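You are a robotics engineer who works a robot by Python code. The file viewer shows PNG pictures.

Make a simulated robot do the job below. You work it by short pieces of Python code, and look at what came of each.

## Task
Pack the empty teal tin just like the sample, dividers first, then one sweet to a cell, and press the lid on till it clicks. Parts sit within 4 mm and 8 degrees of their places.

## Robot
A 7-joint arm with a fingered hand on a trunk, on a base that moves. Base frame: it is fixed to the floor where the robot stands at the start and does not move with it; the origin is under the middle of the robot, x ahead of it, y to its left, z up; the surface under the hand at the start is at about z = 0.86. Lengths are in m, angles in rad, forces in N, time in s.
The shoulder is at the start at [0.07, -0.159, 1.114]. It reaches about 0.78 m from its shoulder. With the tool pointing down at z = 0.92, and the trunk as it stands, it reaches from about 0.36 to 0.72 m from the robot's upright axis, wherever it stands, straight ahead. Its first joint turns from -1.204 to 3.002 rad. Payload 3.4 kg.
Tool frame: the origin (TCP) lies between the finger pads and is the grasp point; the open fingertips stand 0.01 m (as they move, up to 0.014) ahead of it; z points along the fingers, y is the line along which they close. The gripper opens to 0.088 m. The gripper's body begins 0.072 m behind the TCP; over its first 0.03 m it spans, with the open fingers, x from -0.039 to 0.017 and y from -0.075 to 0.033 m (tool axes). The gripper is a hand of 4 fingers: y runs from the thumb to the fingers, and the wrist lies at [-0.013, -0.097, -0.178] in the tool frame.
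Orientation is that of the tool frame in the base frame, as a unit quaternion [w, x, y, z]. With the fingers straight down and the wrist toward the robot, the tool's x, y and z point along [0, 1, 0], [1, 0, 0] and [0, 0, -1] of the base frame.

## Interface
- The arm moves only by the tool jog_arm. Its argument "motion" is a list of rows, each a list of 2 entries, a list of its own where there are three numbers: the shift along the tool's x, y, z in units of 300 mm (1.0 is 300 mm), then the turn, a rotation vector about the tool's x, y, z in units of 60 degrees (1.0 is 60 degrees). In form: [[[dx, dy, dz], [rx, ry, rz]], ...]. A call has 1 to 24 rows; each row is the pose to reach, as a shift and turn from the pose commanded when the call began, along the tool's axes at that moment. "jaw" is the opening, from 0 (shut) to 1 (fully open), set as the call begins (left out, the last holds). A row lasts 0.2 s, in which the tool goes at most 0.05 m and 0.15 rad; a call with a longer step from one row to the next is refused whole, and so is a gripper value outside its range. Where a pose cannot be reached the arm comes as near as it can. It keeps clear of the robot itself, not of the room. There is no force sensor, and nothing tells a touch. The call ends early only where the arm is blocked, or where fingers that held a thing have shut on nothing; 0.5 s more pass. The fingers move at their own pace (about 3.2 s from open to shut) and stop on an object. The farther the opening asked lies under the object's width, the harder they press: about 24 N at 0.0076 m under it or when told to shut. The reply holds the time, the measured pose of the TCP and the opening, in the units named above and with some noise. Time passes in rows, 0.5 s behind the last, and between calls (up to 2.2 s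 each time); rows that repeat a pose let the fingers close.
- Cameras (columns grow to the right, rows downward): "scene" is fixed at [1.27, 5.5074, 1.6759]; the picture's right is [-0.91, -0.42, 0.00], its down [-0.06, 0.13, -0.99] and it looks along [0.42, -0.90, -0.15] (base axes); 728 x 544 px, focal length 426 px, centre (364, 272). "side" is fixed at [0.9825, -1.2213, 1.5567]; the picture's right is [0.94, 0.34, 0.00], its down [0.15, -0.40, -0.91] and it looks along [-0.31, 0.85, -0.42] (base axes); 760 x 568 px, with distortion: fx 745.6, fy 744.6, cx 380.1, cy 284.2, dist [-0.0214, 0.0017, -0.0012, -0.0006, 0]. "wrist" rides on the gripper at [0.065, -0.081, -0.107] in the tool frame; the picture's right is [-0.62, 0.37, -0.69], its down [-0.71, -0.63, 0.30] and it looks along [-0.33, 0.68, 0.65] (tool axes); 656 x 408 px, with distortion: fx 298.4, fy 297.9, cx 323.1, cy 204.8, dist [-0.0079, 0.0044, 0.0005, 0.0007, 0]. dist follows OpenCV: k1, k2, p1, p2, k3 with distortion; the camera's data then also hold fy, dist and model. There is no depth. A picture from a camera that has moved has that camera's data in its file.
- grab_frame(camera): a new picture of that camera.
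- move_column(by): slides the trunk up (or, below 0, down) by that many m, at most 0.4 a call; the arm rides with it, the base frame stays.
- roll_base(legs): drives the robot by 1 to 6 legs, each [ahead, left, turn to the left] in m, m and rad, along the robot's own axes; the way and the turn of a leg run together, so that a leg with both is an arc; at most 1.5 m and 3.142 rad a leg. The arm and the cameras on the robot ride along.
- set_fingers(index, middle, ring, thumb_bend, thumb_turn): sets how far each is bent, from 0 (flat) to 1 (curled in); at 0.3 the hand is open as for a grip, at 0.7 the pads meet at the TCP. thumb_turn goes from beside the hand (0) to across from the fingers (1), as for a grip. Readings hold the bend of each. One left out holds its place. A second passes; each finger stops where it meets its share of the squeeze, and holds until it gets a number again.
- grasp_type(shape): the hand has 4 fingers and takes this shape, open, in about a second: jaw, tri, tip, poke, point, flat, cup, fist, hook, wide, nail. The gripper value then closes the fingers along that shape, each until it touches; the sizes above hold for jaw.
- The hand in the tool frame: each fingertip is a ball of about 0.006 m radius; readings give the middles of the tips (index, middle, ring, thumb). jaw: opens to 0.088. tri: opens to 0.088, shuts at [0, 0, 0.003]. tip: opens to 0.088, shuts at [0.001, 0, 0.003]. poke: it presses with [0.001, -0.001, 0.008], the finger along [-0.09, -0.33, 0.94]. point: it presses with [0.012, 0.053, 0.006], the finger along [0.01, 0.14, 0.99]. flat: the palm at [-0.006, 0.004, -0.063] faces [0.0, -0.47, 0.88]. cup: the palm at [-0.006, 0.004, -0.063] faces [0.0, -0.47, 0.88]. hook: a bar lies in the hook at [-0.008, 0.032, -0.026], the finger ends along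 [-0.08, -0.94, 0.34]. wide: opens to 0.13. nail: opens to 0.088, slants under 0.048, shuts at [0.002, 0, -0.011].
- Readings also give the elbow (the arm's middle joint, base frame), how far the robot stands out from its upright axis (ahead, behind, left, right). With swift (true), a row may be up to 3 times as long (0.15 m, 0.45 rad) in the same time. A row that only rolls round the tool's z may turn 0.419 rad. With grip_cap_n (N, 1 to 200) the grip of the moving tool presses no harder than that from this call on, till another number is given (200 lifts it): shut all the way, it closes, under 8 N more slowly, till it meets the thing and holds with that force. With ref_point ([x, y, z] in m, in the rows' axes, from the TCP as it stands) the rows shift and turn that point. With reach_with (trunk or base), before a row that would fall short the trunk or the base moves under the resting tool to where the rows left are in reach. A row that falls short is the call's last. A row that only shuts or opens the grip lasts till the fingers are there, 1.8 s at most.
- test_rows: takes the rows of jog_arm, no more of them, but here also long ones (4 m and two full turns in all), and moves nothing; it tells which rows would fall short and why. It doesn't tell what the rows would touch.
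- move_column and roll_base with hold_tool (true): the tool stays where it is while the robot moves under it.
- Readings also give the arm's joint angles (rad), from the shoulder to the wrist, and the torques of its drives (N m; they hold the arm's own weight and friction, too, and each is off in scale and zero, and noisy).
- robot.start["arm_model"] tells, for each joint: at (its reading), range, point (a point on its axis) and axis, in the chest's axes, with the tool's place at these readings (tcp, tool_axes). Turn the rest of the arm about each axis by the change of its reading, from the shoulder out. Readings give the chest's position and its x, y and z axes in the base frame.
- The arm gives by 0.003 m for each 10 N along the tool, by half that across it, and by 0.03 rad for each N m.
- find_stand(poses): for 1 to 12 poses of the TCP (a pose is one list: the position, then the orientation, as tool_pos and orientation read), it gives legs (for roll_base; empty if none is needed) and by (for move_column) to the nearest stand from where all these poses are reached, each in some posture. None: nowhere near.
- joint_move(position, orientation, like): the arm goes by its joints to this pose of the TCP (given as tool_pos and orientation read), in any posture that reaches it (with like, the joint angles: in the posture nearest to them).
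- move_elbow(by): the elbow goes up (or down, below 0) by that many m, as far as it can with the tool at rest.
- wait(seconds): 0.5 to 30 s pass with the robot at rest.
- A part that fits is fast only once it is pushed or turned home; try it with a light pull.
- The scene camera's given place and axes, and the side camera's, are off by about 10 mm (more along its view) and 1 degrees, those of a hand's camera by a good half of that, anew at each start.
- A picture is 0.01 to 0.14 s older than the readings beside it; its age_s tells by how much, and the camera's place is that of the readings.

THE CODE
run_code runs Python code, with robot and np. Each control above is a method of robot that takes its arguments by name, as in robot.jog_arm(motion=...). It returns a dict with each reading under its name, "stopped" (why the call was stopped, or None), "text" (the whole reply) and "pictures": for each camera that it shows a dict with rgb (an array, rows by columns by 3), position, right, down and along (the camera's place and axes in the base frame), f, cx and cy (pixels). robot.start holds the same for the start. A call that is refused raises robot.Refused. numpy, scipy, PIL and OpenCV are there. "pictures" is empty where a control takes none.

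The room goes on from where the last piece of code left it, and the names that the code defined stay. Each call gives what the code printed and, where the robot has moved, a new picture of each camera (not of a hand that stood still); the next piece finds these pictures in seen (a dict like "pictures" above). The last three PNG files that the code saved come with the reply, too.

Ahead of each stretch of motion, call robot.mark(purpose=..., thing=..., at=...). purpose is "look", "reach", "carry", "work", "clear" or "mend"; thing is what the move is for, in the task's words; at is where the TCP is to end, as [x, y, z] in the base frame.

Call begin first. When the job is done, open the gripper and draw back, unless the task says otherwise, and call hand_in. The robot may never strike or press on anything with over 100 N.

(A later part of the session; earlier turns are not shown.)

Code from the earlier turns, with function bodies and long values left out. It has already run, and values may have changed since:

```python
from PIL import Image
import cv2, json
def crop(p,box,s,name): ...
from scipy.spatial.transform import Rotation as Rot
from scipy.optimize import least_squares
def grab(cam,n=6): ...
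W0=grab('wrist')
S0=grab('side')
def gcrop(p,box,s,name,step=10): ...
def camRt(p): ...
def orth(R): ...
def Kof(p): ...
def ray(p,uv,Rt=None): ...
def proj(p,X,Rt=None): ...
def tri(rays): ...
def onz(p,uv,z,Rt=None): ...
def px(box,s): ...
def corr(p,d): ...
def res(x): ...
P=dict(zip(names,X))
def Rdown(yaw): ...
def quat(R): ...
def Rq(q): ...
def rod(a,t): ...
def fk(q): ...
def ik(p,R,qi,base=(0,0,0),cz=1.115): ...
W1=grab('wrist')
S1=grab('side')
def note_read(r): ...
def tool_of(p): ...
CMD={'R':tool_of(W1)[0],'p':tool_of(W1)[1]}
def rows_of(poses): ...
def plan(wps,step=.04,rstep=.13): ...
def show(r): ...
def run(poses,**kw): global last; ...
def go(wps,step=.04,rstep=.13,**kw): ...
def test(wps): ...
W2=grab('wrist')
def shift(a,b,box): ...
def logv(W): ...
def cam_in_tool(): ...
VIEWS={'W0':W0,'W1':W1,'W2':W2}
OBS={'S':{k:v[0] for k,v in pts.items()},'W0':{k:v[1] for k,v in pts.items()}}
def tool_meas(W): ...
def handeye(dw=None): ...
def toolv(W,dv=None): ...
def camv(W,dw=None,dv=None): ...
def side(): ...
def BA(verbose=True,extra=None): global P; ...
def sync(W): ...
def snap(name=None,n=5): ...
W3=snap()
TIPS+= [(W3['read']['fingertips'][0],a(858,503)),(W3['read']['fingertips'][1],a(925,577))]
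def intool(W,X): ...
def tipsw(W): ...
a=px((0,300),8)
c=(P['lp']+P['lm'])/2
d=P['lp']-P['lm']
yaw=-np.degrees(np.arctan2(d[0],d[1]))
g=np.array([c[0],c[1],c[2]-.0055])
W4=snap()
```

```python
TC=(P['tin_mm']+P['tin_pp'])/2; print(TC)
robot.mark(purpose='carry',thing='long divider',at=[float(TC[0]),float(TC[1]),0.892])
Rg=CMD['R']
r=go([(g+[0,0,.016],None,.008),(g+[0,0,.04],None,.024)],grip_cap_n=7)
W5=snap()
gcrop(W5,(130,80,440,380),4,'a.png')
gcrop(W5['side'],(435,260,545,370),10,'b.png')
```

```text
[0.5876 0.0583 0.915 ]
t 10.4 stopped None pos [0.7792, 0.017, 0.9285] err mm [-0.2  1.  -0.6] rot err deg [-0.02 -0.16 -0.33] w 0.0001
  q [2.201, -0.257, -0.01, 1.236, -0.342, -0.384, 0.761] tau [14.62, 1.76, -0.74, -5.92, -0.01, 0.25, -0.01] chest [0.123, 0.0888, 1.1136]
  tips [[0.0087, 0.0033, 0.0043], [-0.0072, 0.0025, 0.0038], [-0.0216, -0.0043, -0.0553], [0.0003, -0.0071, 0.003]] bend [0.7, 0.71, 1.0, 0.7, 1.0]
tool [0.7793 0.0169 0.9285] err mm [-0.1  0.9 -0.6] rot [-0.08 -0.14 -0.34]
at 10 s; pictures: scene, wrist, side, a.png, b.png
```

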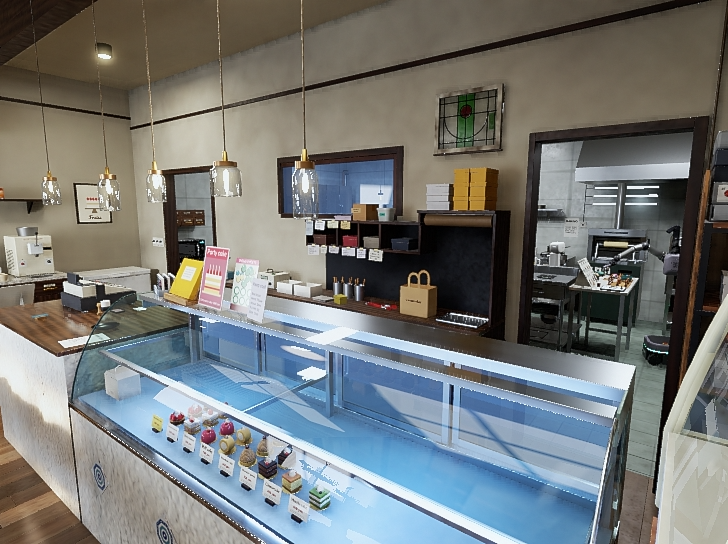

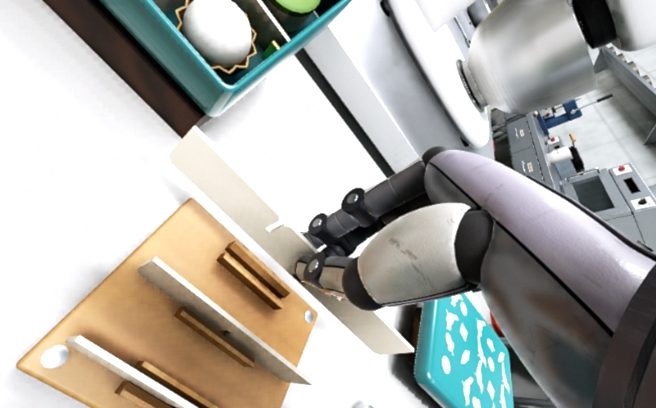

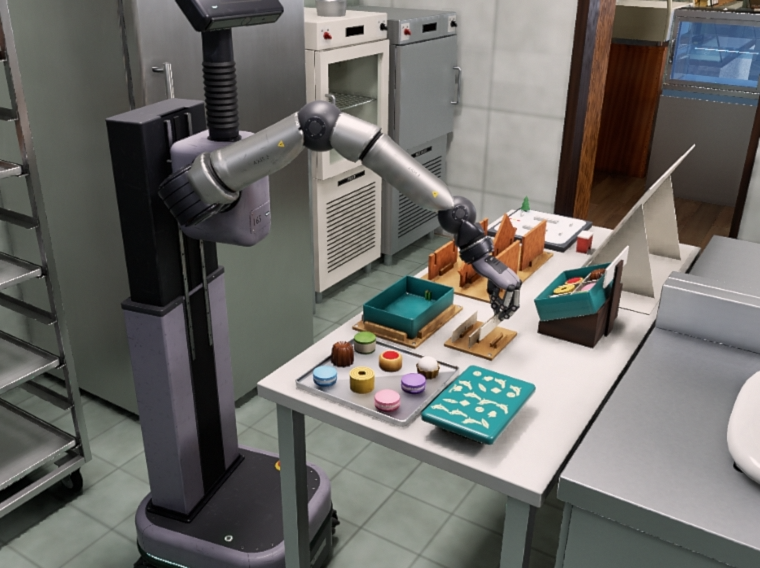

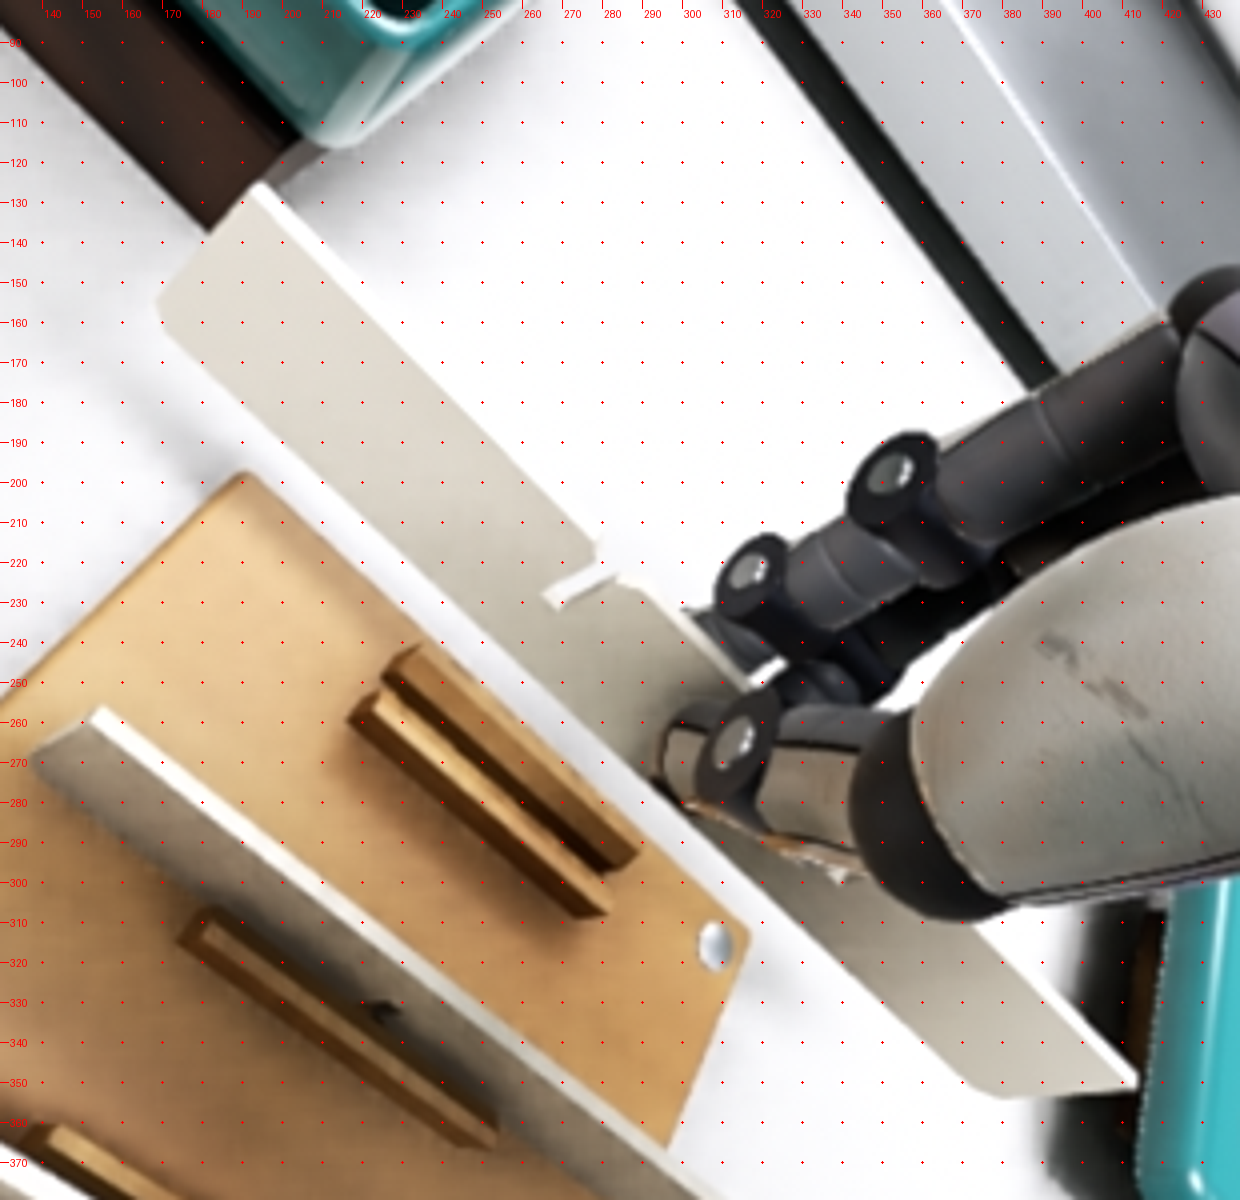

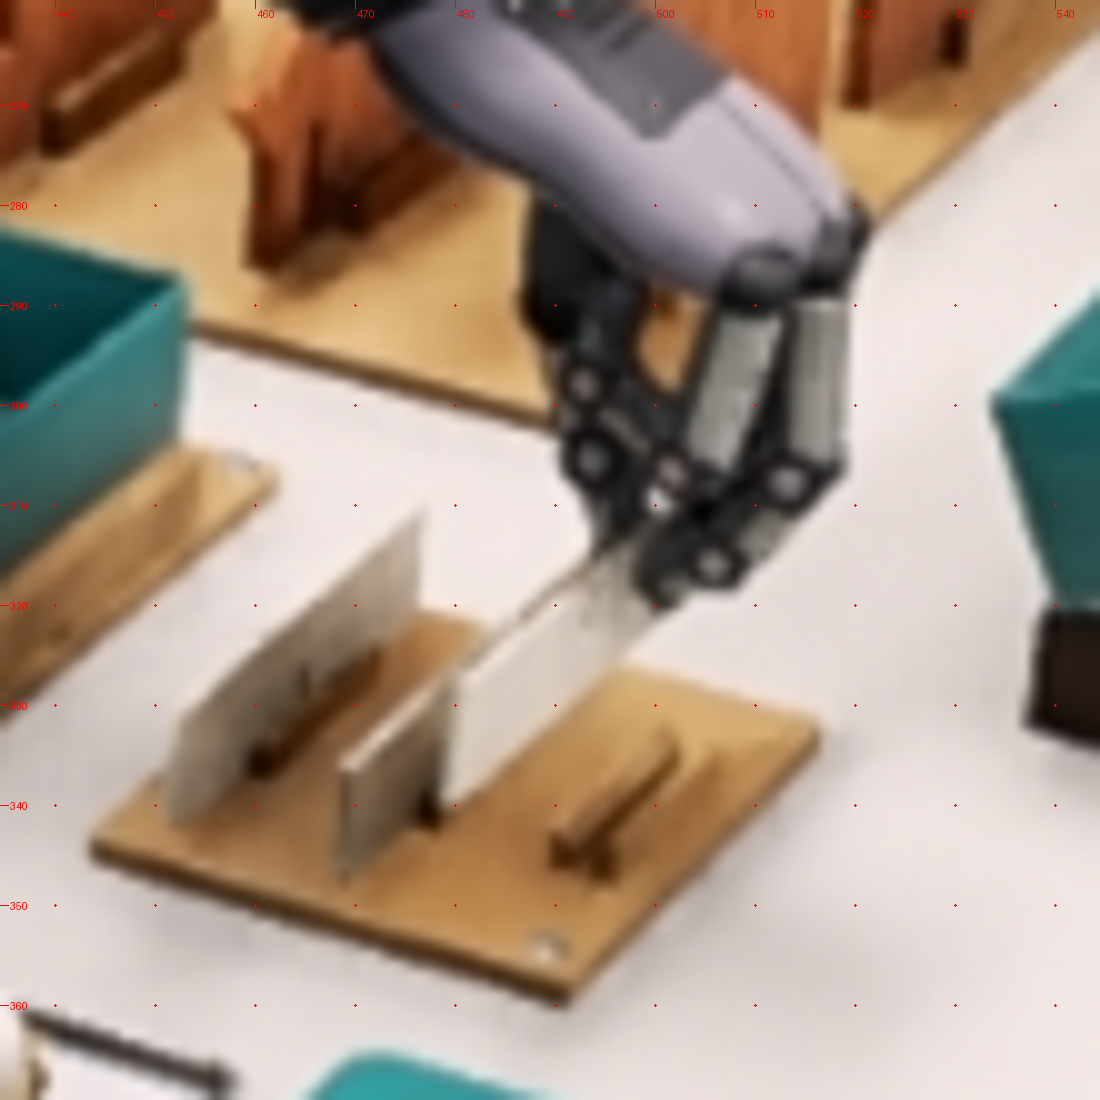

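```python
r=go([([.74,.025,.962],None),([.63,.049,.965],None),([TC[0]+.002,TC[1],.952],Rdown(-12.4))])
W6=snap()
gcrop(W6,(60,40,300,240),6,'a.png')
gcrop(W6,(240,230,440,408),7,'b.png')
gcrop(W6['side'],(345,240,475,355),10,'c.png')
```

```text
t 14.3 stopped None pos [0.5913, 0.0624, 0.9509] err mm [ 1.7  4.1 -1.1] rot err deg [ 0.25  0.05 -0.51] w 0.0001
  q [2.539, 0.171, 0.618, 2.096, -1.672, -0.766, 1.972] tau [9.16, 0.37, 2.32, -4.41, -0.23, -0.12, 0.02] chest [0.1224, 0.0886, 1.1131]
  tips [[0.0075, 0.0035, 0.0037], [-0.0065, 0.0045, 0.0036], [-0.0216, -0.0043, -0.0553], [-0.0003, -0.0079, 0.0019]] bend [0.7, 0.71, 1.0, 0.69, 1.0]
tool [0.5917 0.061  0.9519] err mm [ 2.1  2.6 -0.1] rot [ 0.21  0.14 -0.36]
at 14 s; pictures: scene, wrist, side, a.png, b.png, c.png
```

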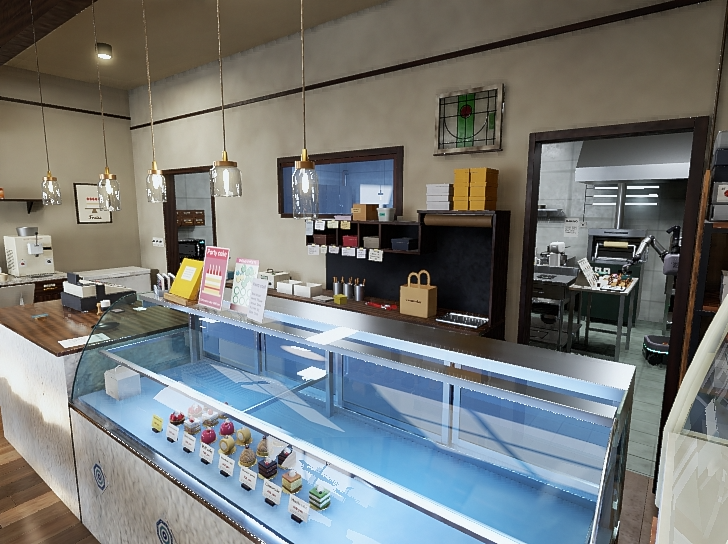

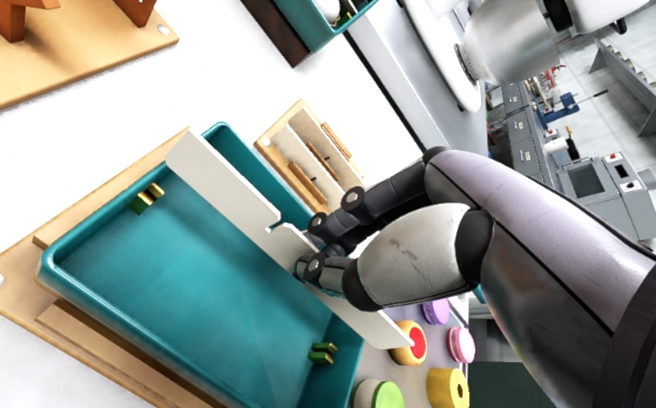

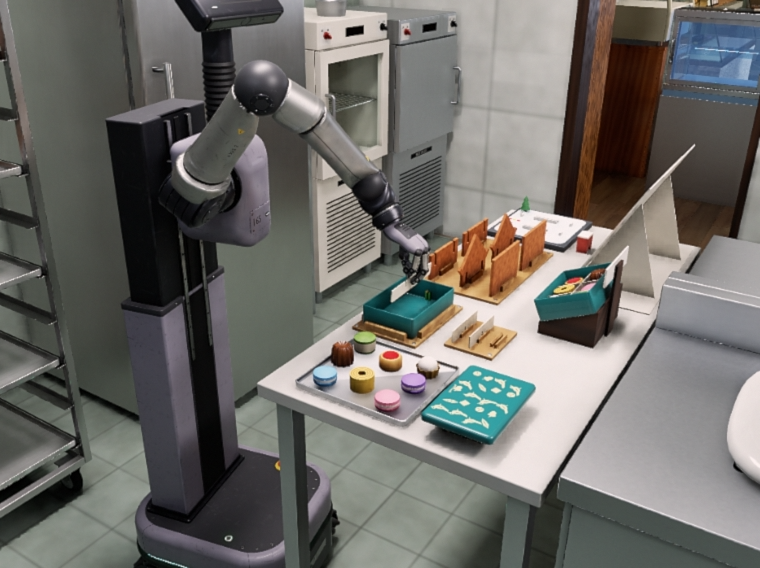

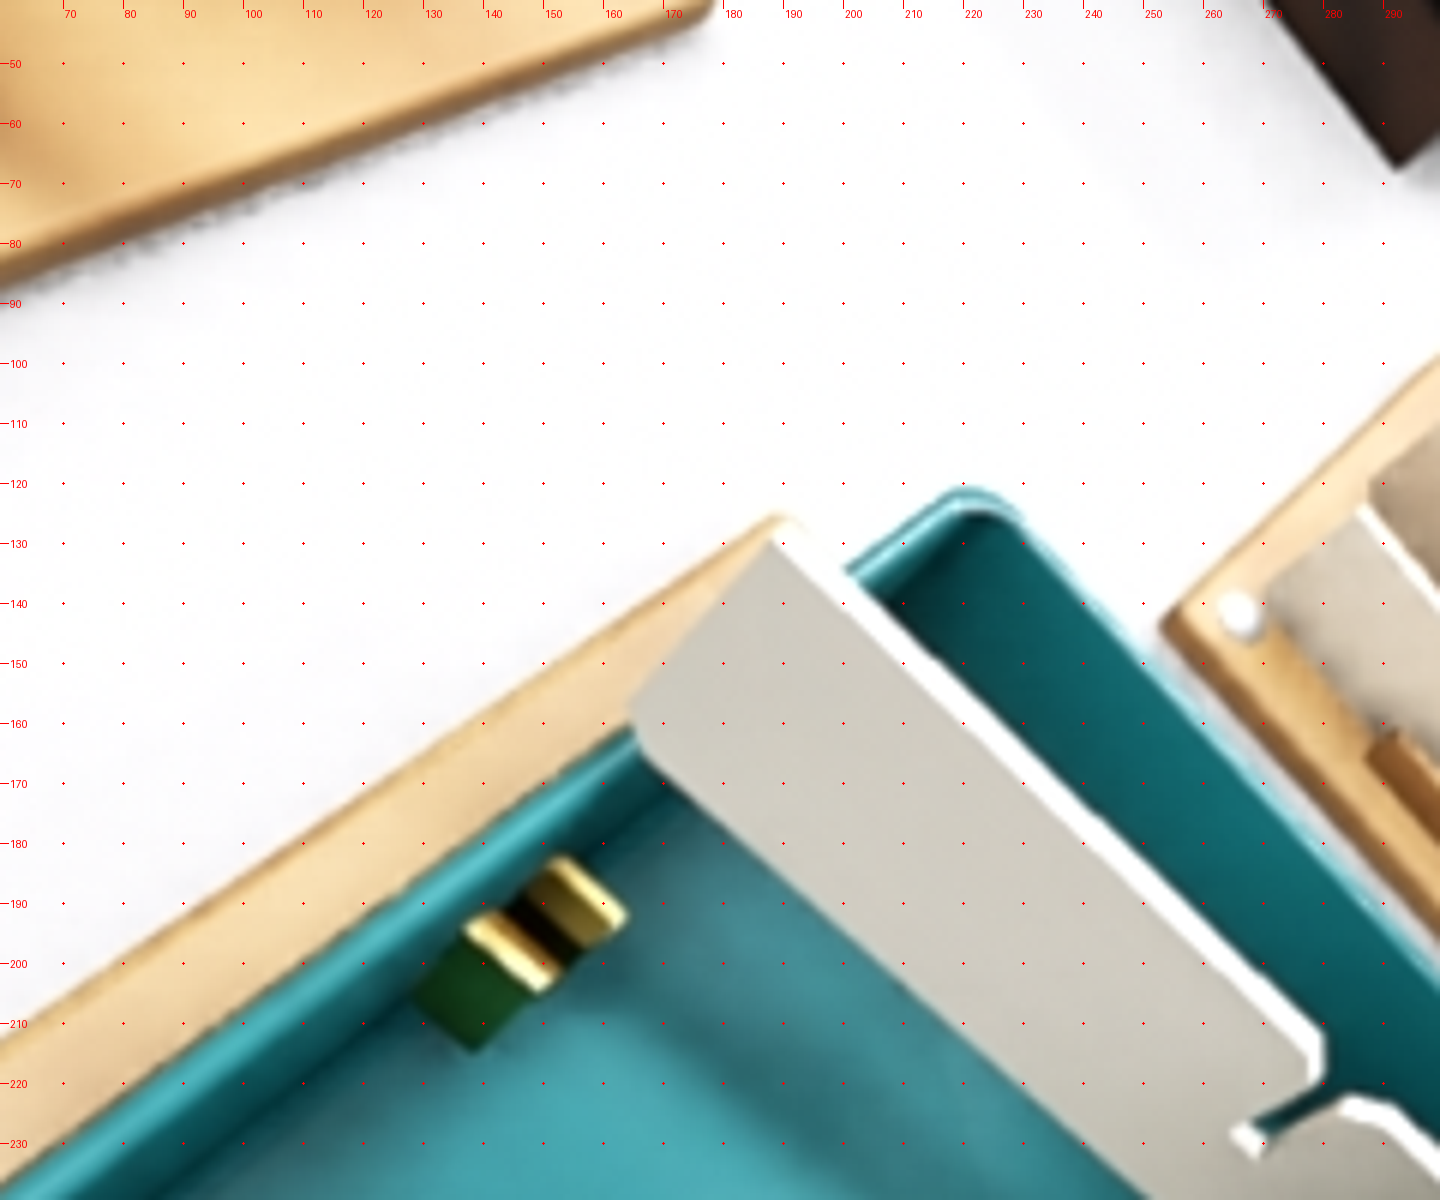

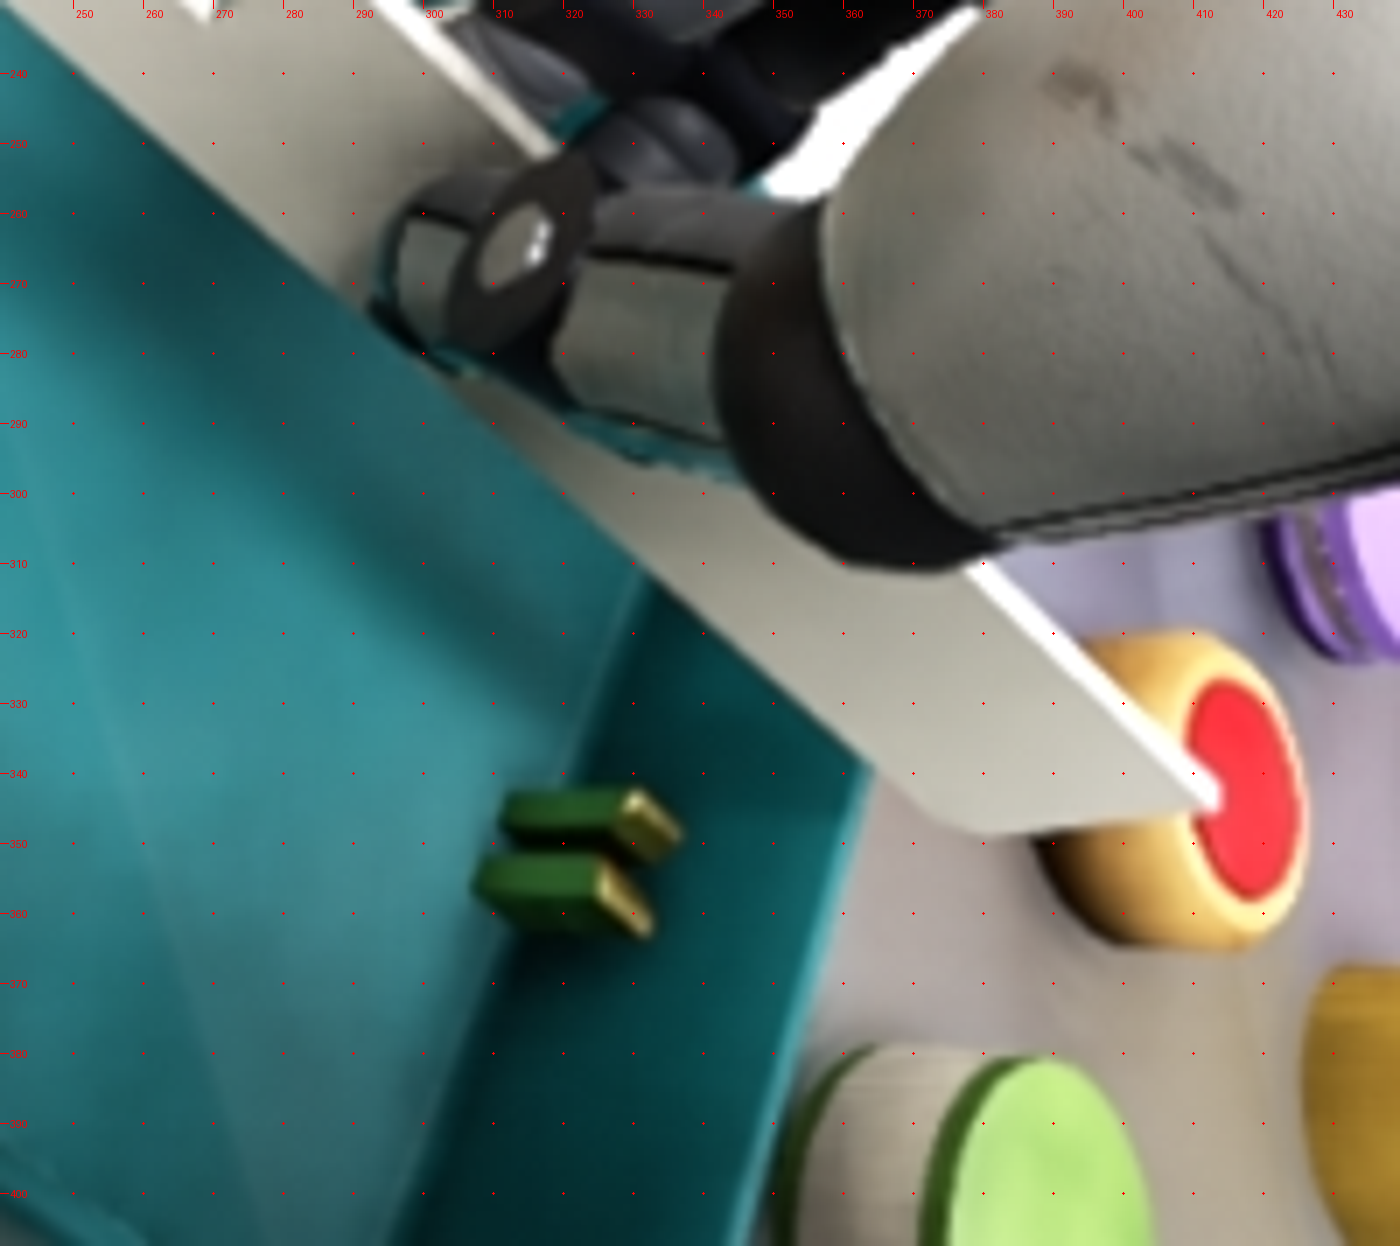

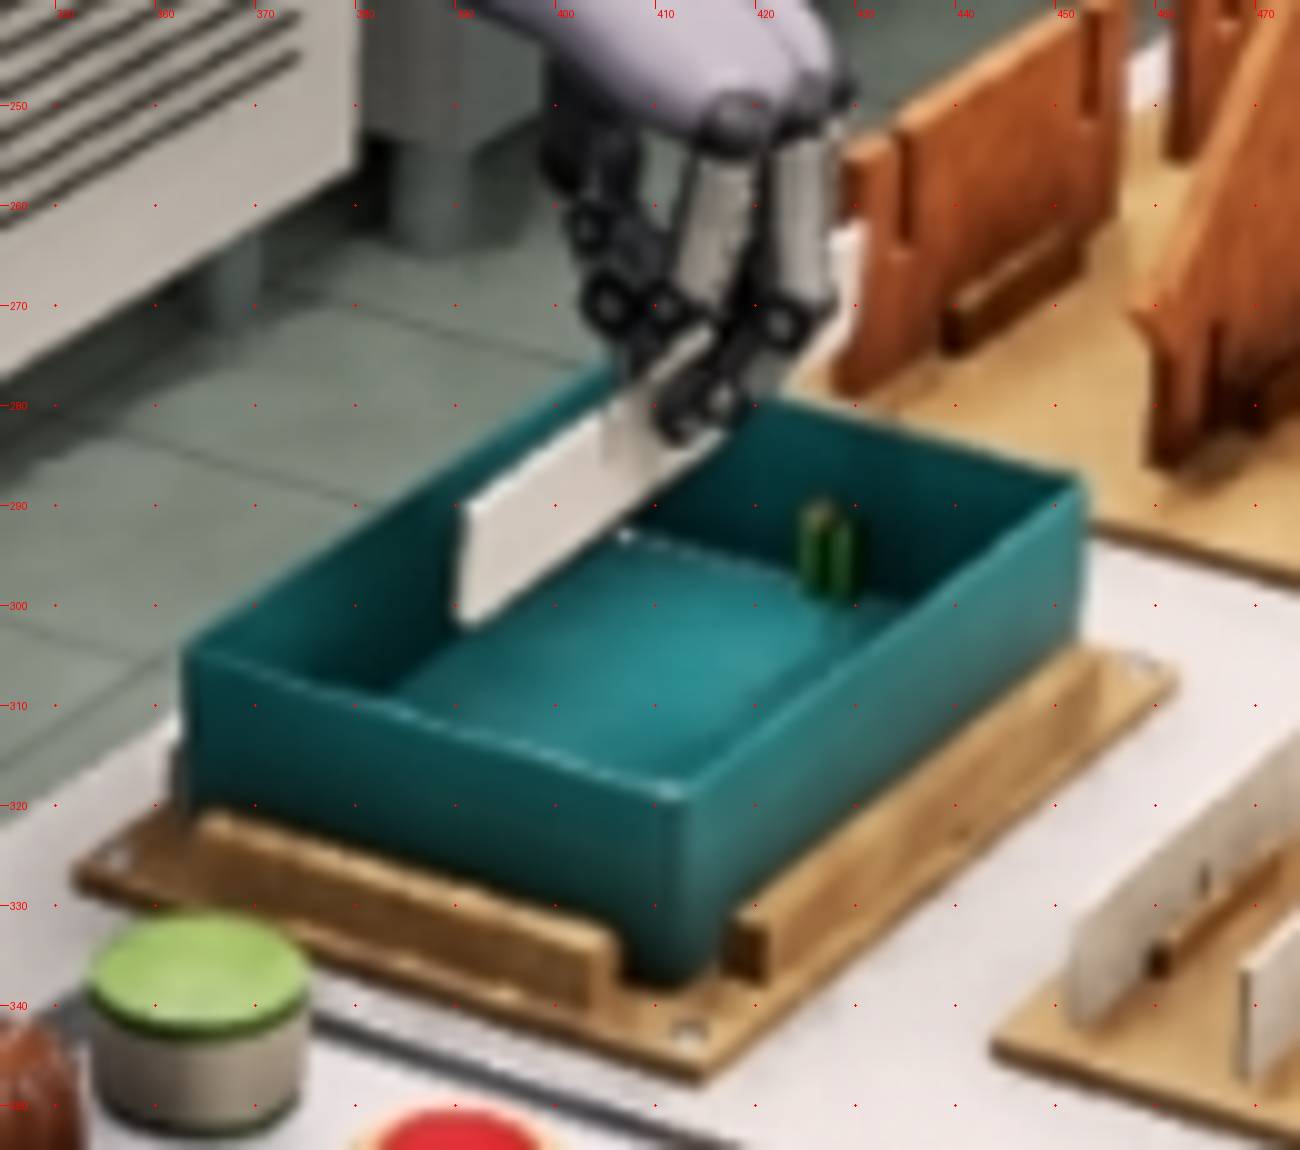

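```python
def tiles(items,name,s=10,half=16,cols=4):
    from PIL import ImageDraw
    n=len(items); sz=2*half*s; im=Image.new('RGB',(cols*sz,((n-1)//cols+1)*sz)); d=ImageDraw.Draw(im); org=[]
    for i,(p,uv,lab) in enumerate(items):
        x0,y0=int(round(uv[0]))-half,int(round(uv[1]))-half
        t=Image.fromarray(p['rgb']).crop((x0,y0,x0+2*half,y0+2*half)).resize((sz,sz),Image.BICUBIC)
        X,Y=(i%cols)*sz,(i//cols)*sz; im.paste(t,(X,Y)); org.append((x0,y0,X,Y))
        cx,cy=X+(uv[0]-x0+.5)*s,Y+(uv[1]-y0+.5)*s
        d.line([(cx-4,cy),(cx+4,cy)],fill=(255,0,255));d.line([(cx,cy-4),(cx,cy+4)],fill=(255,0,255)); d.text((X+3,Y+3),lab+' %d,%d'%(cx,cy),fill=(255,0,0)); d.rectangle([X,Y,X+sz-1,Y+sz-1],outline=(0,0,0))
    im.save(name)
    def f(X,Y):
        x0,y0,X0,Y0=org[int(Y//sz)*cols+int(X//sz)]; return ((X-X0)/s+x0-.5,(Y-Y0)/s+y0-.5)
    return f
def pv(W,k): return proj(W,P[k] if isinstance(k,str) else k,camv(W))[0]
ta=tiles([(W6,pv(W6,k),'W6 '+k) for k in ('gb_scr','stand','rack_scr','s1p','s2p')]+[(W5,pv(W5,k),'W5 '+k) for k in ('rack_scr','s1p','s2p','s2m')]+[(W4,pv(W4,k),'W4 '+k) for k in ('rack_scr','s1p','s2p','s2m','stand')]+[(W6,(460,345),'pink'),(W6,(459,390),'yel')],'a.png')
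tb=tiles([(W0,(32,156),'W0 g+'),(W0,(124,270),'W0 g-'),(S0,(427,294),'S g+'),(W6,(147,198),'W6 g+'),(W6,(323,352),'W6 g-'),(W6,(45,268),'W6 corner')],'b.png',12,20,3)
```

```text
at 14 s; pictures: a.png, b.png
```

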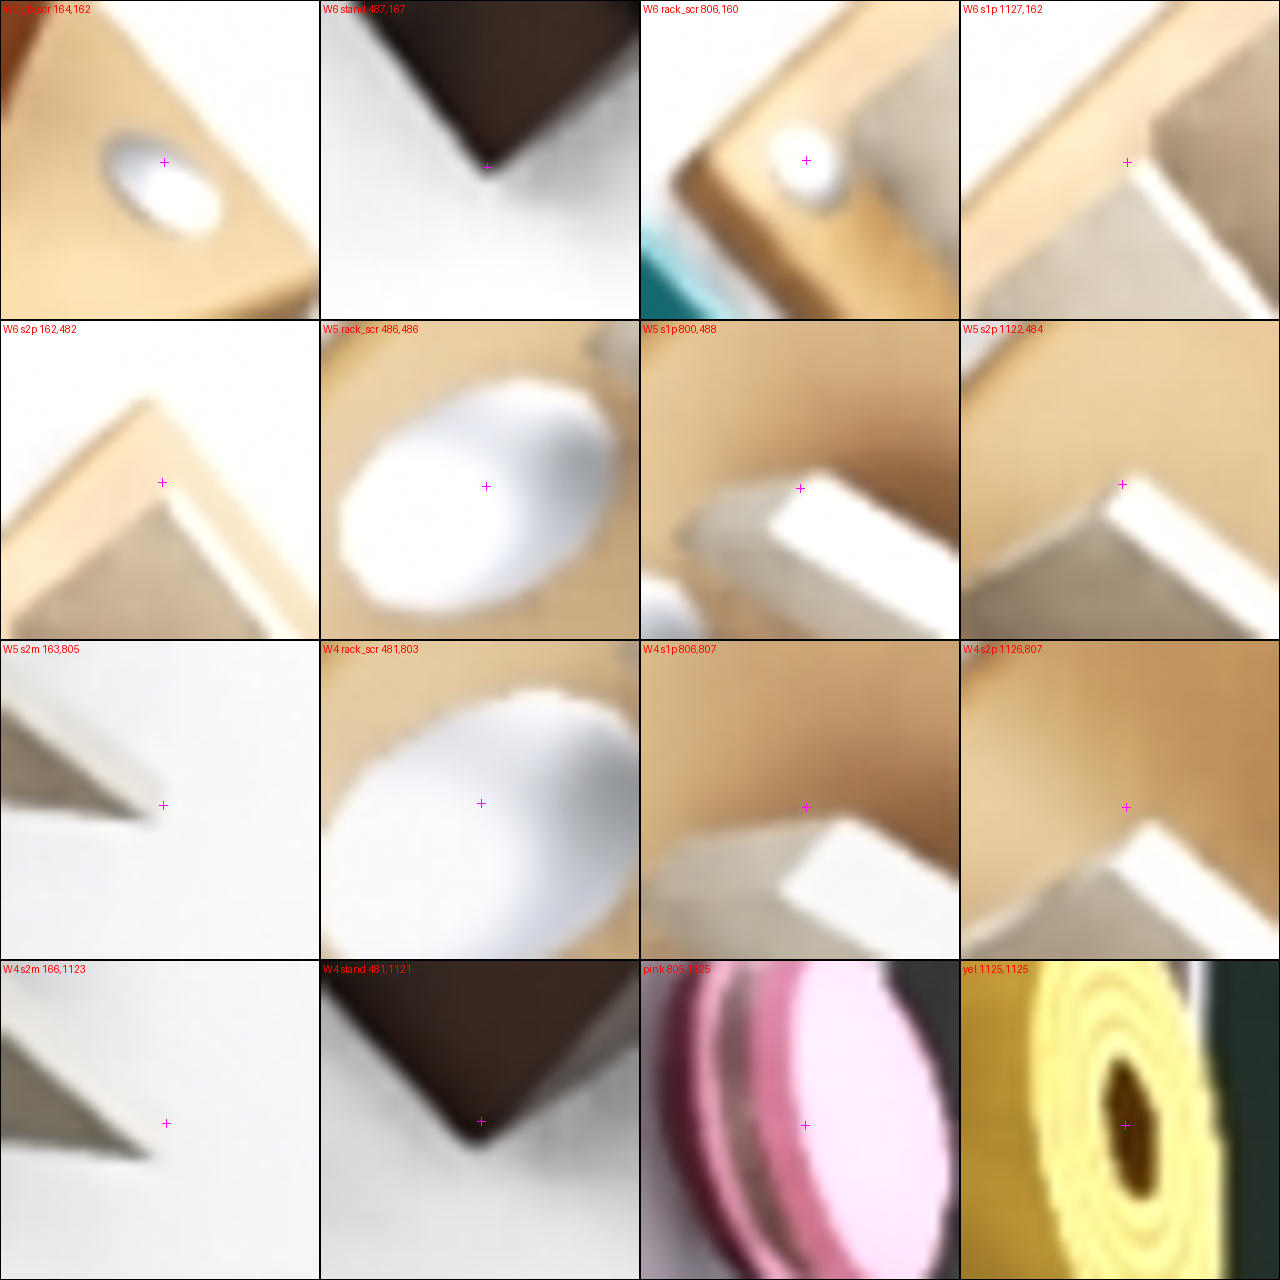

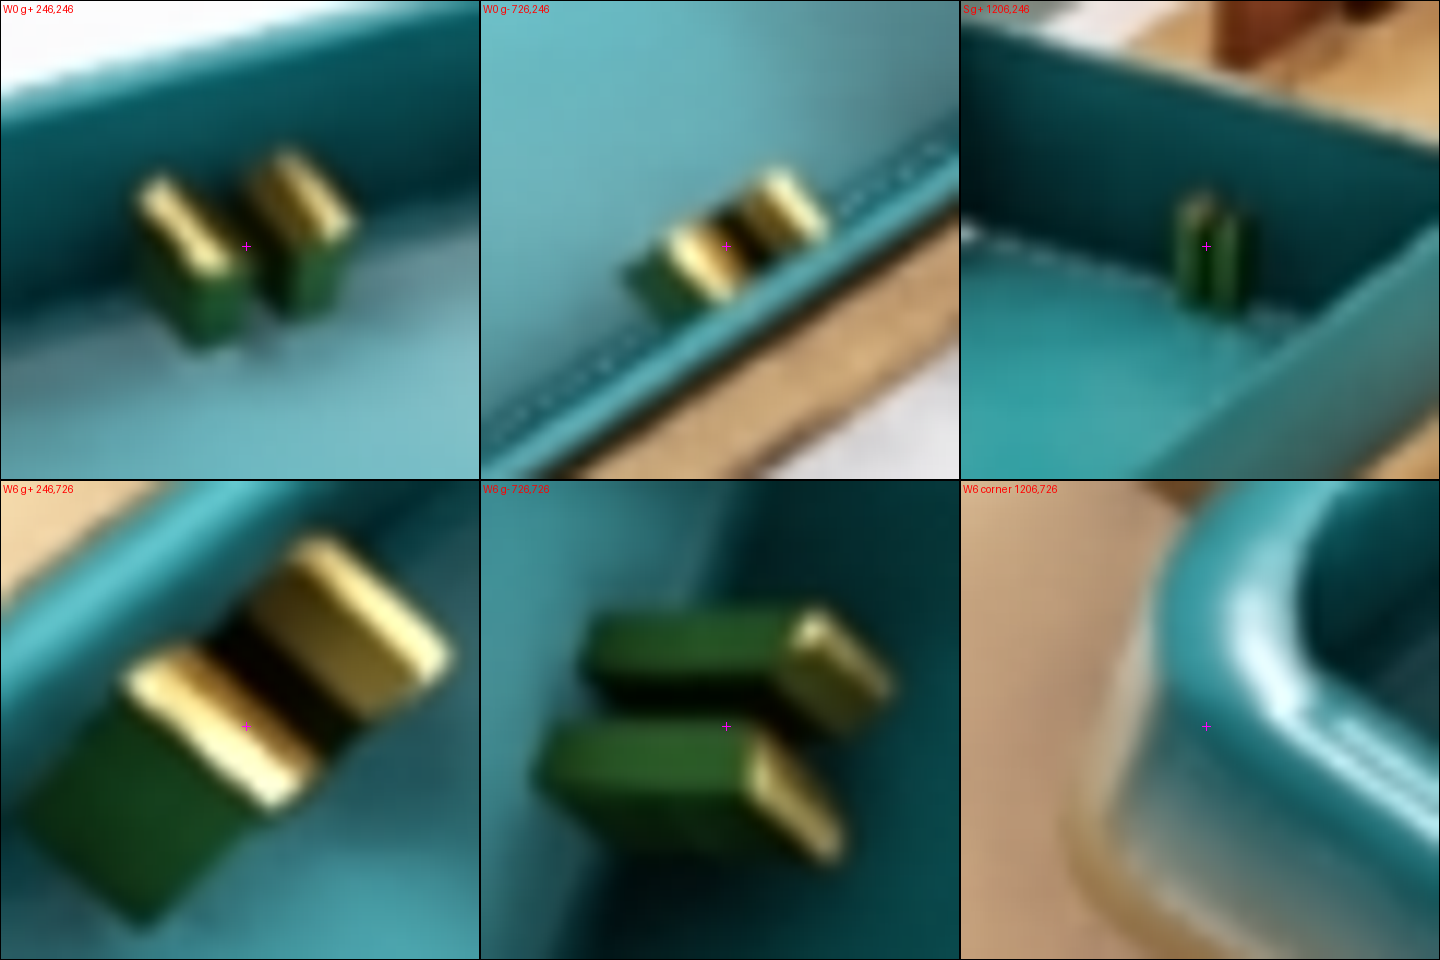

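```python
VIEWS.update({'W4':W4,'W5':W5,'W6':W6})
b7=px((240,230),7); a6=px((60,40),6); s6=px((285,325),6)
OBS['W6']={'gb_scr':ta(162,184),'stand':ta(487,180),'rack_scr':ta(808,166),'s1p':ta(1133,166),'s2p':ta(167,491),'yellow':ta(1130,1127),'jam':b7(1241,790),
'gpa':tb(272,815),'gpb':tb(456,657),'gpa_w':tb(121,682),'gpb_w':tb(322,535),'gpa_f':tb(142,936),'gma':tb(746,783),'gmb':tb(818,608),'gma_f':tb(529,780)}
OBS['W0'].update({'gpa':tb(207,281),'gpb':tb(358,222),'gpa_w':tb(139,190),'gpb_w':tb(290,148),'gpa_f':tb(190,353),'gma':tb(664,238),'gmb':tb(782,166),'gma_f':tb(618,273)})
OBS['S'].update({'yellow':s6(461,287),'rack_scr2':px((435,260),10)(546,946)})
OBS['W5']={'rack_scr':ta(478,495),'s1p':ta(792,495),'s2p':ta(1119,490),'s2m':ta(166,808),'rack_scr2':px((130,80),4)(715,945)}
OBS['W4']={'s1p':ta(811,850),'s2p':ta(1130,841),'s2m':ta(172,1145),'stand':ta(477,1153)}
def extra(P):
    z=lambda k:P[k][2]
    g=[['lp','lm','s1p','s1m','s2p','s2m'],['scr_mm','scr_pm','scr_pp','rack_scr','rack_scr2','gb_scr'],['gpa','gpb','gma','gmb','gpa_w','gpb_w'],['gpa_f','gma_f'],['lid_c1','lid_d1','lid_d2','lid_c2','lid_l1'],['tin_mm','tin_pm','tin_pp']]
    r=[]
    for G in g:
        zz=np.array([z(k) for k in G]); r+=list((zz-zz.mean())/.0004)
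    return np.array(r)
BA(True,extra)
gp=(P['gpa']+P['gpb'])/2; gm=(P['gma']+P['gmb'])/2; d=gp-gm
print('centre',(gp+gm)/2,'yaw',-np.degrees(np.arctan2(d[0],d[1])),np.linalg.norm(d),intool(W6,gp),intool(W6,gm))
```

```text
cost 44.73288317414077 ds [ 0.0039  0.0091 -0.0086 -0.0018 -0.0024 -0.0005] dw [-0.0001  0.013   0.002  -0.0026  0.0022 -0.0007] sd dw [0.0024 0.0021 0.0026 0.0004 0.0005 0.0015]
W0 [-0.2 -0.2  0.8  0.3 -0.1 -0.1]
W1 [-2.6 -0.7  0.6  0.2 -0.5  0.7]
W2 [ 0.4  0.5 -1.  -0.7  0.5 -0.9]
W3 [ 0.3  0.4  0.3 -0.3 -0.4 -0.1]
W4 [ 0.9 -0.9 -0.3  0.5  0.5  0.2]
W5 [-0.  -0.1 -0.3 -0.1 -0.3 -0.2]
W6 [ 0.4  0.1 -0.   0.2  0.3  0.3]
S rms 0.19 []
W0 rms 0.33 [('s1p', array([-0.8, -1. ])), ('tray_pp', array([ 0.5, -1.2]))]
W1 rms 0.22 []
W2 rms 0.31 []
W3 rms 0.23 []
W4 rms 0.16 []
W5 rms 0.09 []
W6 rms 0.14 []
tips [[-0.8, 1.1], [0.3, -0.4], [-0.8, -0.3], [1.4, 0.1], [-0.1, -0.1], [0.2, 0.2], [1.0, -0.0], [-0.9, -0.4]]
scr_mm [ 0.5039 -0.0187  0.8699] [1.  1.2 1.2]
scr_pm [ 0.6307 -0.0459  0.8701] [1.1 1.1 1.2]
brd_mm [ 0.4966 -0.0234  0.8684] [1.  1.2 1.6]
brd_pm [ 0.6355 -0.0544  0.868 ] [1.  1.1 1.4]
tin_mm [ 0.5155 -0.0114  0.9144] [1.  1.1 1.3]
tin_pm [ 0.6236 -0.035   0.9143] [1.  1.1 1.3]
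tin_pp [0.6589 0.1276 0.9144] [1.1 1.1 1.3]
rack_mm [ 0.6824 -0.0238  0.8676] [0.9 1.  1.3]
s1m [ 0.697  -0.0211  0.8943] [0.9 1.  1.2]
s1p [0.7202 0.0832 0.8943] [0.9 0.9 1.1]
s2m [ 0.7319 -0.0289  0.8947] [0.9 1.  1.1]
s2p [0.7553 0.0755 0.8946] [0.9 0.9 1.2]
lm [ 0.761  -0.0633  0.8948] [0.9 1.  1.1]
lp [0.7966 0.0949 0.8944] [1.  0.9 1.2]
green [ 0.55   -0.0942  0.8925] [1.1 1.2 1.4]
jam [ 0.6148 -0.1353  0.8901] [1.1 1.2 1.2]
purple [ 0.6755 -0.1907  0.8852] [1.2 1.2 1.3]
lid_c1 [ 0.7771 -0.1644  0.9042] [1.1 1.2 1.2]
lid_d1 [ 0.8172 -0.2036  0.9043] [1.3 1.4 1.2]
lid_d2 [ 0.7788 -0.2566  0.9042] [1.3 1.4 1.2]
lid_c2 [ 0.8047 -0.2656  0.9042] [1.4 1.4 1.2]
lid_l1 [ 0.7947 -0.2033  0.9041] [1.2 1.3 1.2]
tray_pp [ 0.7321 -0.106   0.8726] [1.1 1.1 1.3]
gb_scr [0.7347 0.1933 0.87  ] [1.1 1.  1.2]
gb_c [0.7423 0.183  0.8664] [1.2 1.1 1.6]
scr_pp [0.6707 0.1347 0.87  ] [1.  1.1 1.2]
brd_pp [0.6783 0.1392 0.8676] [1.1 1.1 1.6]
yellow [ 0.5913 -0.2149  0.8938] [1.2 1.7 1.2]
rack_scr2 [ 0.7731 -0.0353  0.8699] [1.  1.1 1.2]
rack_mp [0.7082 0.0918 0.8648] [1. 1. 2.]
rack_scr [0.7138 0.0832 0.8698] [0.9 0.9 1.2]
stand [0.8408 0.0927 0.8607] [1.4 1.  1.7]
n1 [0.7855 0.0425 0.8913] [1.4 1.  2.4]
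n2 [ 0.7736 -0.011   0.8915] [1.2 1.1 2. ]
gpa [0.5979 0.1312 0.8932] [1.  1.  1.4]
gpb [0.6091 0.129  0.8934] [1.  1.  1.3]
gpa_w [0.5997 0.1392 0.8934] [1.  1.  1.3]
gpb_w [0.6105 0.1366 0.8935] [1.1 1.  1.3]
gpa_f [0.5981 0.1315 0.8741] [1.1 1.  1.5]
gma [ 0.5661 -0.0134  0.8934] [1.  1.1 1.3]
gmb [ 0.5769 -0.0163  0.8934] [1.  1.1 1.3]
gma_f [ 0.566  -0.0139  0.874 ] [1.  1.2 1.5]
centre [0.5875 0.0576 0.8933] yaw -12.438525881189857 0.1484659132114462 [ 0.0696 -0.0037  0.0591] [-0.0789 -0.0029  0.0585]
at 14 s; pictures: none, as the robot has not moved
```

```python
from scipy.ndimage import map_coordinates, gaussian_filter
def edgepts(p,uv0,uv1,rng=3,n=None,sign=0,ch=None):
    im=p['rgb'].astype(float); uv0=np.array(uv0,float);uv1=np.array(uv1,float); d=uv1-uv0;L=np.linalg.norm(d);d/=L;nn=np.array([-d[1],d[0]])
    n=n or max(3,int(L/4)); out=[]; ts=np.arange(-rng-1,rng+1.01,.25)
    for f in np.linspace(0,1,n):
        c=uv0+f*L*d; pr=0
        for o in (-1,0,1):
            q=c+o*d+ts[:,None]*nn
            pr=pr+np.array([map_coordinates(im[...,k],[q[:,1],q[:,0]],order=1,mode='nearest') for k in range(3)])
        gr=np.gradient(gaussian_filter(pr,(0,2)),axis=1)
        gg=np.linalg.norm(gr,axis=0) if not sign else sign*gr.mean(0)
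        gg=gg[4:-4]; i=np.argmax(gg)
        if 0<i<len(gg)-1:
            dd=.5*(gg[i-1]-gg[i+1])/(gg[i-1]-2*gg[i]+gg[i+1]); out.append(c+(ts[4+i]+dd*.25)*nn)
    return np.array(out)
def lineres(p,Rt,A,B,uvs):
    # pixel distance of edge points from the projected 3D line AB
    K,d=Kof(p); R,t=Rt; n=cv2.undistortPoints(np.array(uvs,float).reshape(-1,1,2),K,d).reshape(-1,2)
    l=np.cross((A-t)@R,(B-t)@R); l/=np.linalg.norm(l[:2]); return (n@l[:2]+l[2])*p['f']
def overlay(p,Rt,segs,box,s,name,dots=()):
    from PIL import ImageDraw
    im=Image.fromarray(p['rgb']).crop(box); im=im.resize((int(im.width*s),int(im.height*s)),Image.BICUBIC); d=ImageDraw.Draw(im)
    for sg in segs:
        col=sg[2] if len(sg)>2 else (255,0,0)
        uv=(proj(p,np.linspace(sg[0],sg[1],8),Rt)-box[:2]+.5)*s; d.line([tuple(x) for x in uv],fill=col)
    for u in dots:
        x,y=(np.array(u)-box[:2]+.5)*s; d.ellipse([x-1.5,y-1.5,x+1.5,y+1.5],fill=(0,0,255))
    im.save(name)
def dlines(L,H,T):
    # divider frame like the tool's: x along, y through, z down, origin top centre
    h=L/2;t=T/2
    return {'top':([h,-t,0],[-h,-t,0]),'topf':([h,t,0],[-h,t,0]),'bot':([h,-t,H],[-h,-t,H]),'botf':([h,t,H],[-h,t,H]),'e+':([h,-t,0],[h,-t,H]),'e-':([-h,-t,0],[-h,-t,H]),'e-f':([-h,t,0],[-h,t,H]),'e+f':([h,t,0],[h,t,H])}
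a4=px((100,100),4); a5=px((130,80),4); s10=px((345,240),10)
E3=[('top',a4(300,222),a4(580,500)),('top',a4(660,575),a4(760,672)),('top',a4(1020,925),a4(1085,988)),('bot',a4(350,425),a4(520,575)),('bot',a4(815,840),a4(890,912)),('e+',a4(280,215),a4(228,275)),('e-',a4(1005,1002),a4(1085,1003))]
E3=[(k,edgepts(W3,u,v,2)) for k,u,v in E3]
def f(x):
    R=Rdown(x[3]); p=x[:3]; ln=dlines(x[4],x[5],.0025)
    return np.concatenate([lineres(W3,camv(W3),R@ln[k][0]+p,R@ln[k][1]+p,e) for k,e in E3]+[[(x[2]-.8946)/.0001]])
s=least_squares(f,[.779,.016,.8946,-12.7,.162,.026],x_scale=[.001,.001,.001,1,.001,.001]); print(s.x,np.abs(s.fun).mean())
E6=[('top',a6(800,570),a6(1290,1015)),('top',b7(985,592),b7(1180,775)),('topf',a6(860,592),a6(1290,995)),('bot',a6(680,785),a6(1140,1185)),('bot',b7(500,440),b7(850,748)),('e+',a6(755,560),a6(645,688)),('e-',b7(1040,830),b7(1190,816))]
E6=[(k,edgepts(W6,u,v,1.5)) for k,u,v in E6]
E6s=[('top',s10(480,492),s10(590,412)),('botf',s10(495,617),s10(700,458)),('e-',s10(461,515),s10(456,605))]
E6s=[(k,edgepts(W6['side'],u,v,1.5)) for k,u,v in E6s]
LL,HH,TT=s.x[4],s.x[5],.0025
def fitdiv(W,E,Es,L,x0=None,ymid=-.002,zmid=.003):
    Rt_,pt=toolv(W); ln={k:np.array(v) for k,v in dlines(L,HH,TT).items()}
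    def f(x):
        R=Rot.from_rotvec(x[3:6]).as_matrix(); p=x[:3]
        r=[lineres(W,handeye(),R@ln[k][0]+p,R@ln[k][1]+p,e)/np.sqrt(len(e))/.25 for k,e in E]
        r+=[lineres(S0,side(),Rt_@(R@ln[k][0]+p)+pt,Rt_@(R@ln[k][1]+p)+pt,e)/np.sqrt(len(e))/.3 for k,e in Es]
        r+=[[((np.array([0,ymid,zmid])-p)@R[:,1])/.0007]]
        return np.concatenate(r)
    s=least_squares(f,x0 if x0 is not None else [0,-.002,-.006,0,0,0],x_scale=.001)
    sd=np.sqrt(np.diag(np.linalg.inv(s.jac.T@s.jac)))
    print('div in tool mm',np.round(s.x[:3]*1000,1),'deg',np.round(np.degrees(s.x[3:]),1),'sd',np.round(sd[:3]*1000,1),np.round(np.degrees(sd[3:]),1),'cost',s.cost)
    return Rot.from_rotvec(s.x[3:6]).as_matrix(),s.x[:3]
Rd,pd=fitdiv(W6,E6,[],LL)
Rd,pd=fitdiv(W6,E6,E6s,LL)
def divsegs(W,Rd,pd,L):
    Rt_,pt=toolv(W); return [(Rt_@(Rd@np.array(a)+pd)+pt,Rt_@(Rd@np.array(b)+pd)+pt) for a,b in dlines(L,HH,TT).values()]
TC=np.array([.5875,.0576,0]); TY=-12.44
def tinp(u,v,z):
    a=np.radians(TY); return np.array([TC[0]+u*np.cos(a)-v*np.sin(a),TC[1]+u*np.sin(a)+v*np.cos(a),z])
def rect(hu,hv,z,col=(255,255,0)):
    c=[tinp(hu,hv,z),tinp(-hu,hv,z),tinp(-hu,-hv,z),tinp(hu,-hv,z)]; return [(c[i],c[(i+1)%4],col) for i in range(4)]
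ts_=rect(.0575,.085,.9145)+rect(.055,.0825,.9145)+rect(.055,.0825,.872,(0,255,0))
overlay(W6,camv(W6),divsegs(W6,Rd,pd,LL)+ts_,(20,100,440,408),3.6,'a.png',np.vstack([e for k,e in E6]))
overlay(W6['side'],side(),divsegs(W6,Rd,pd,LL)+ts_,(345,240,475,355),10,'b.png',np.vstack([e for k,e in E6s]))
overlay(W0,camv(W0),ts_,(0,110,200,320),6,'c.png')
```

```text
[  0.7788   0.0156   0.8946 -12.3464   0.1624   0.0254] 0.17633172436069866
div in tool mm [-1.1 -1.  -5.3] deg [ 5.6 -0.4 -2.7] sd [0.2 0.4 0.6] [0.4 0.4 0.3] cost 0.6958155359609877
div in tool mm [-1.1 -1.  -5.2] deg [ 5.6 -0.5 -2.7] sd [0.2 0.3 0.4] [0.4 0.4 0.3] cost 3.249806919686613
at 14 s; pictures: a.png, b.png, c.png
```

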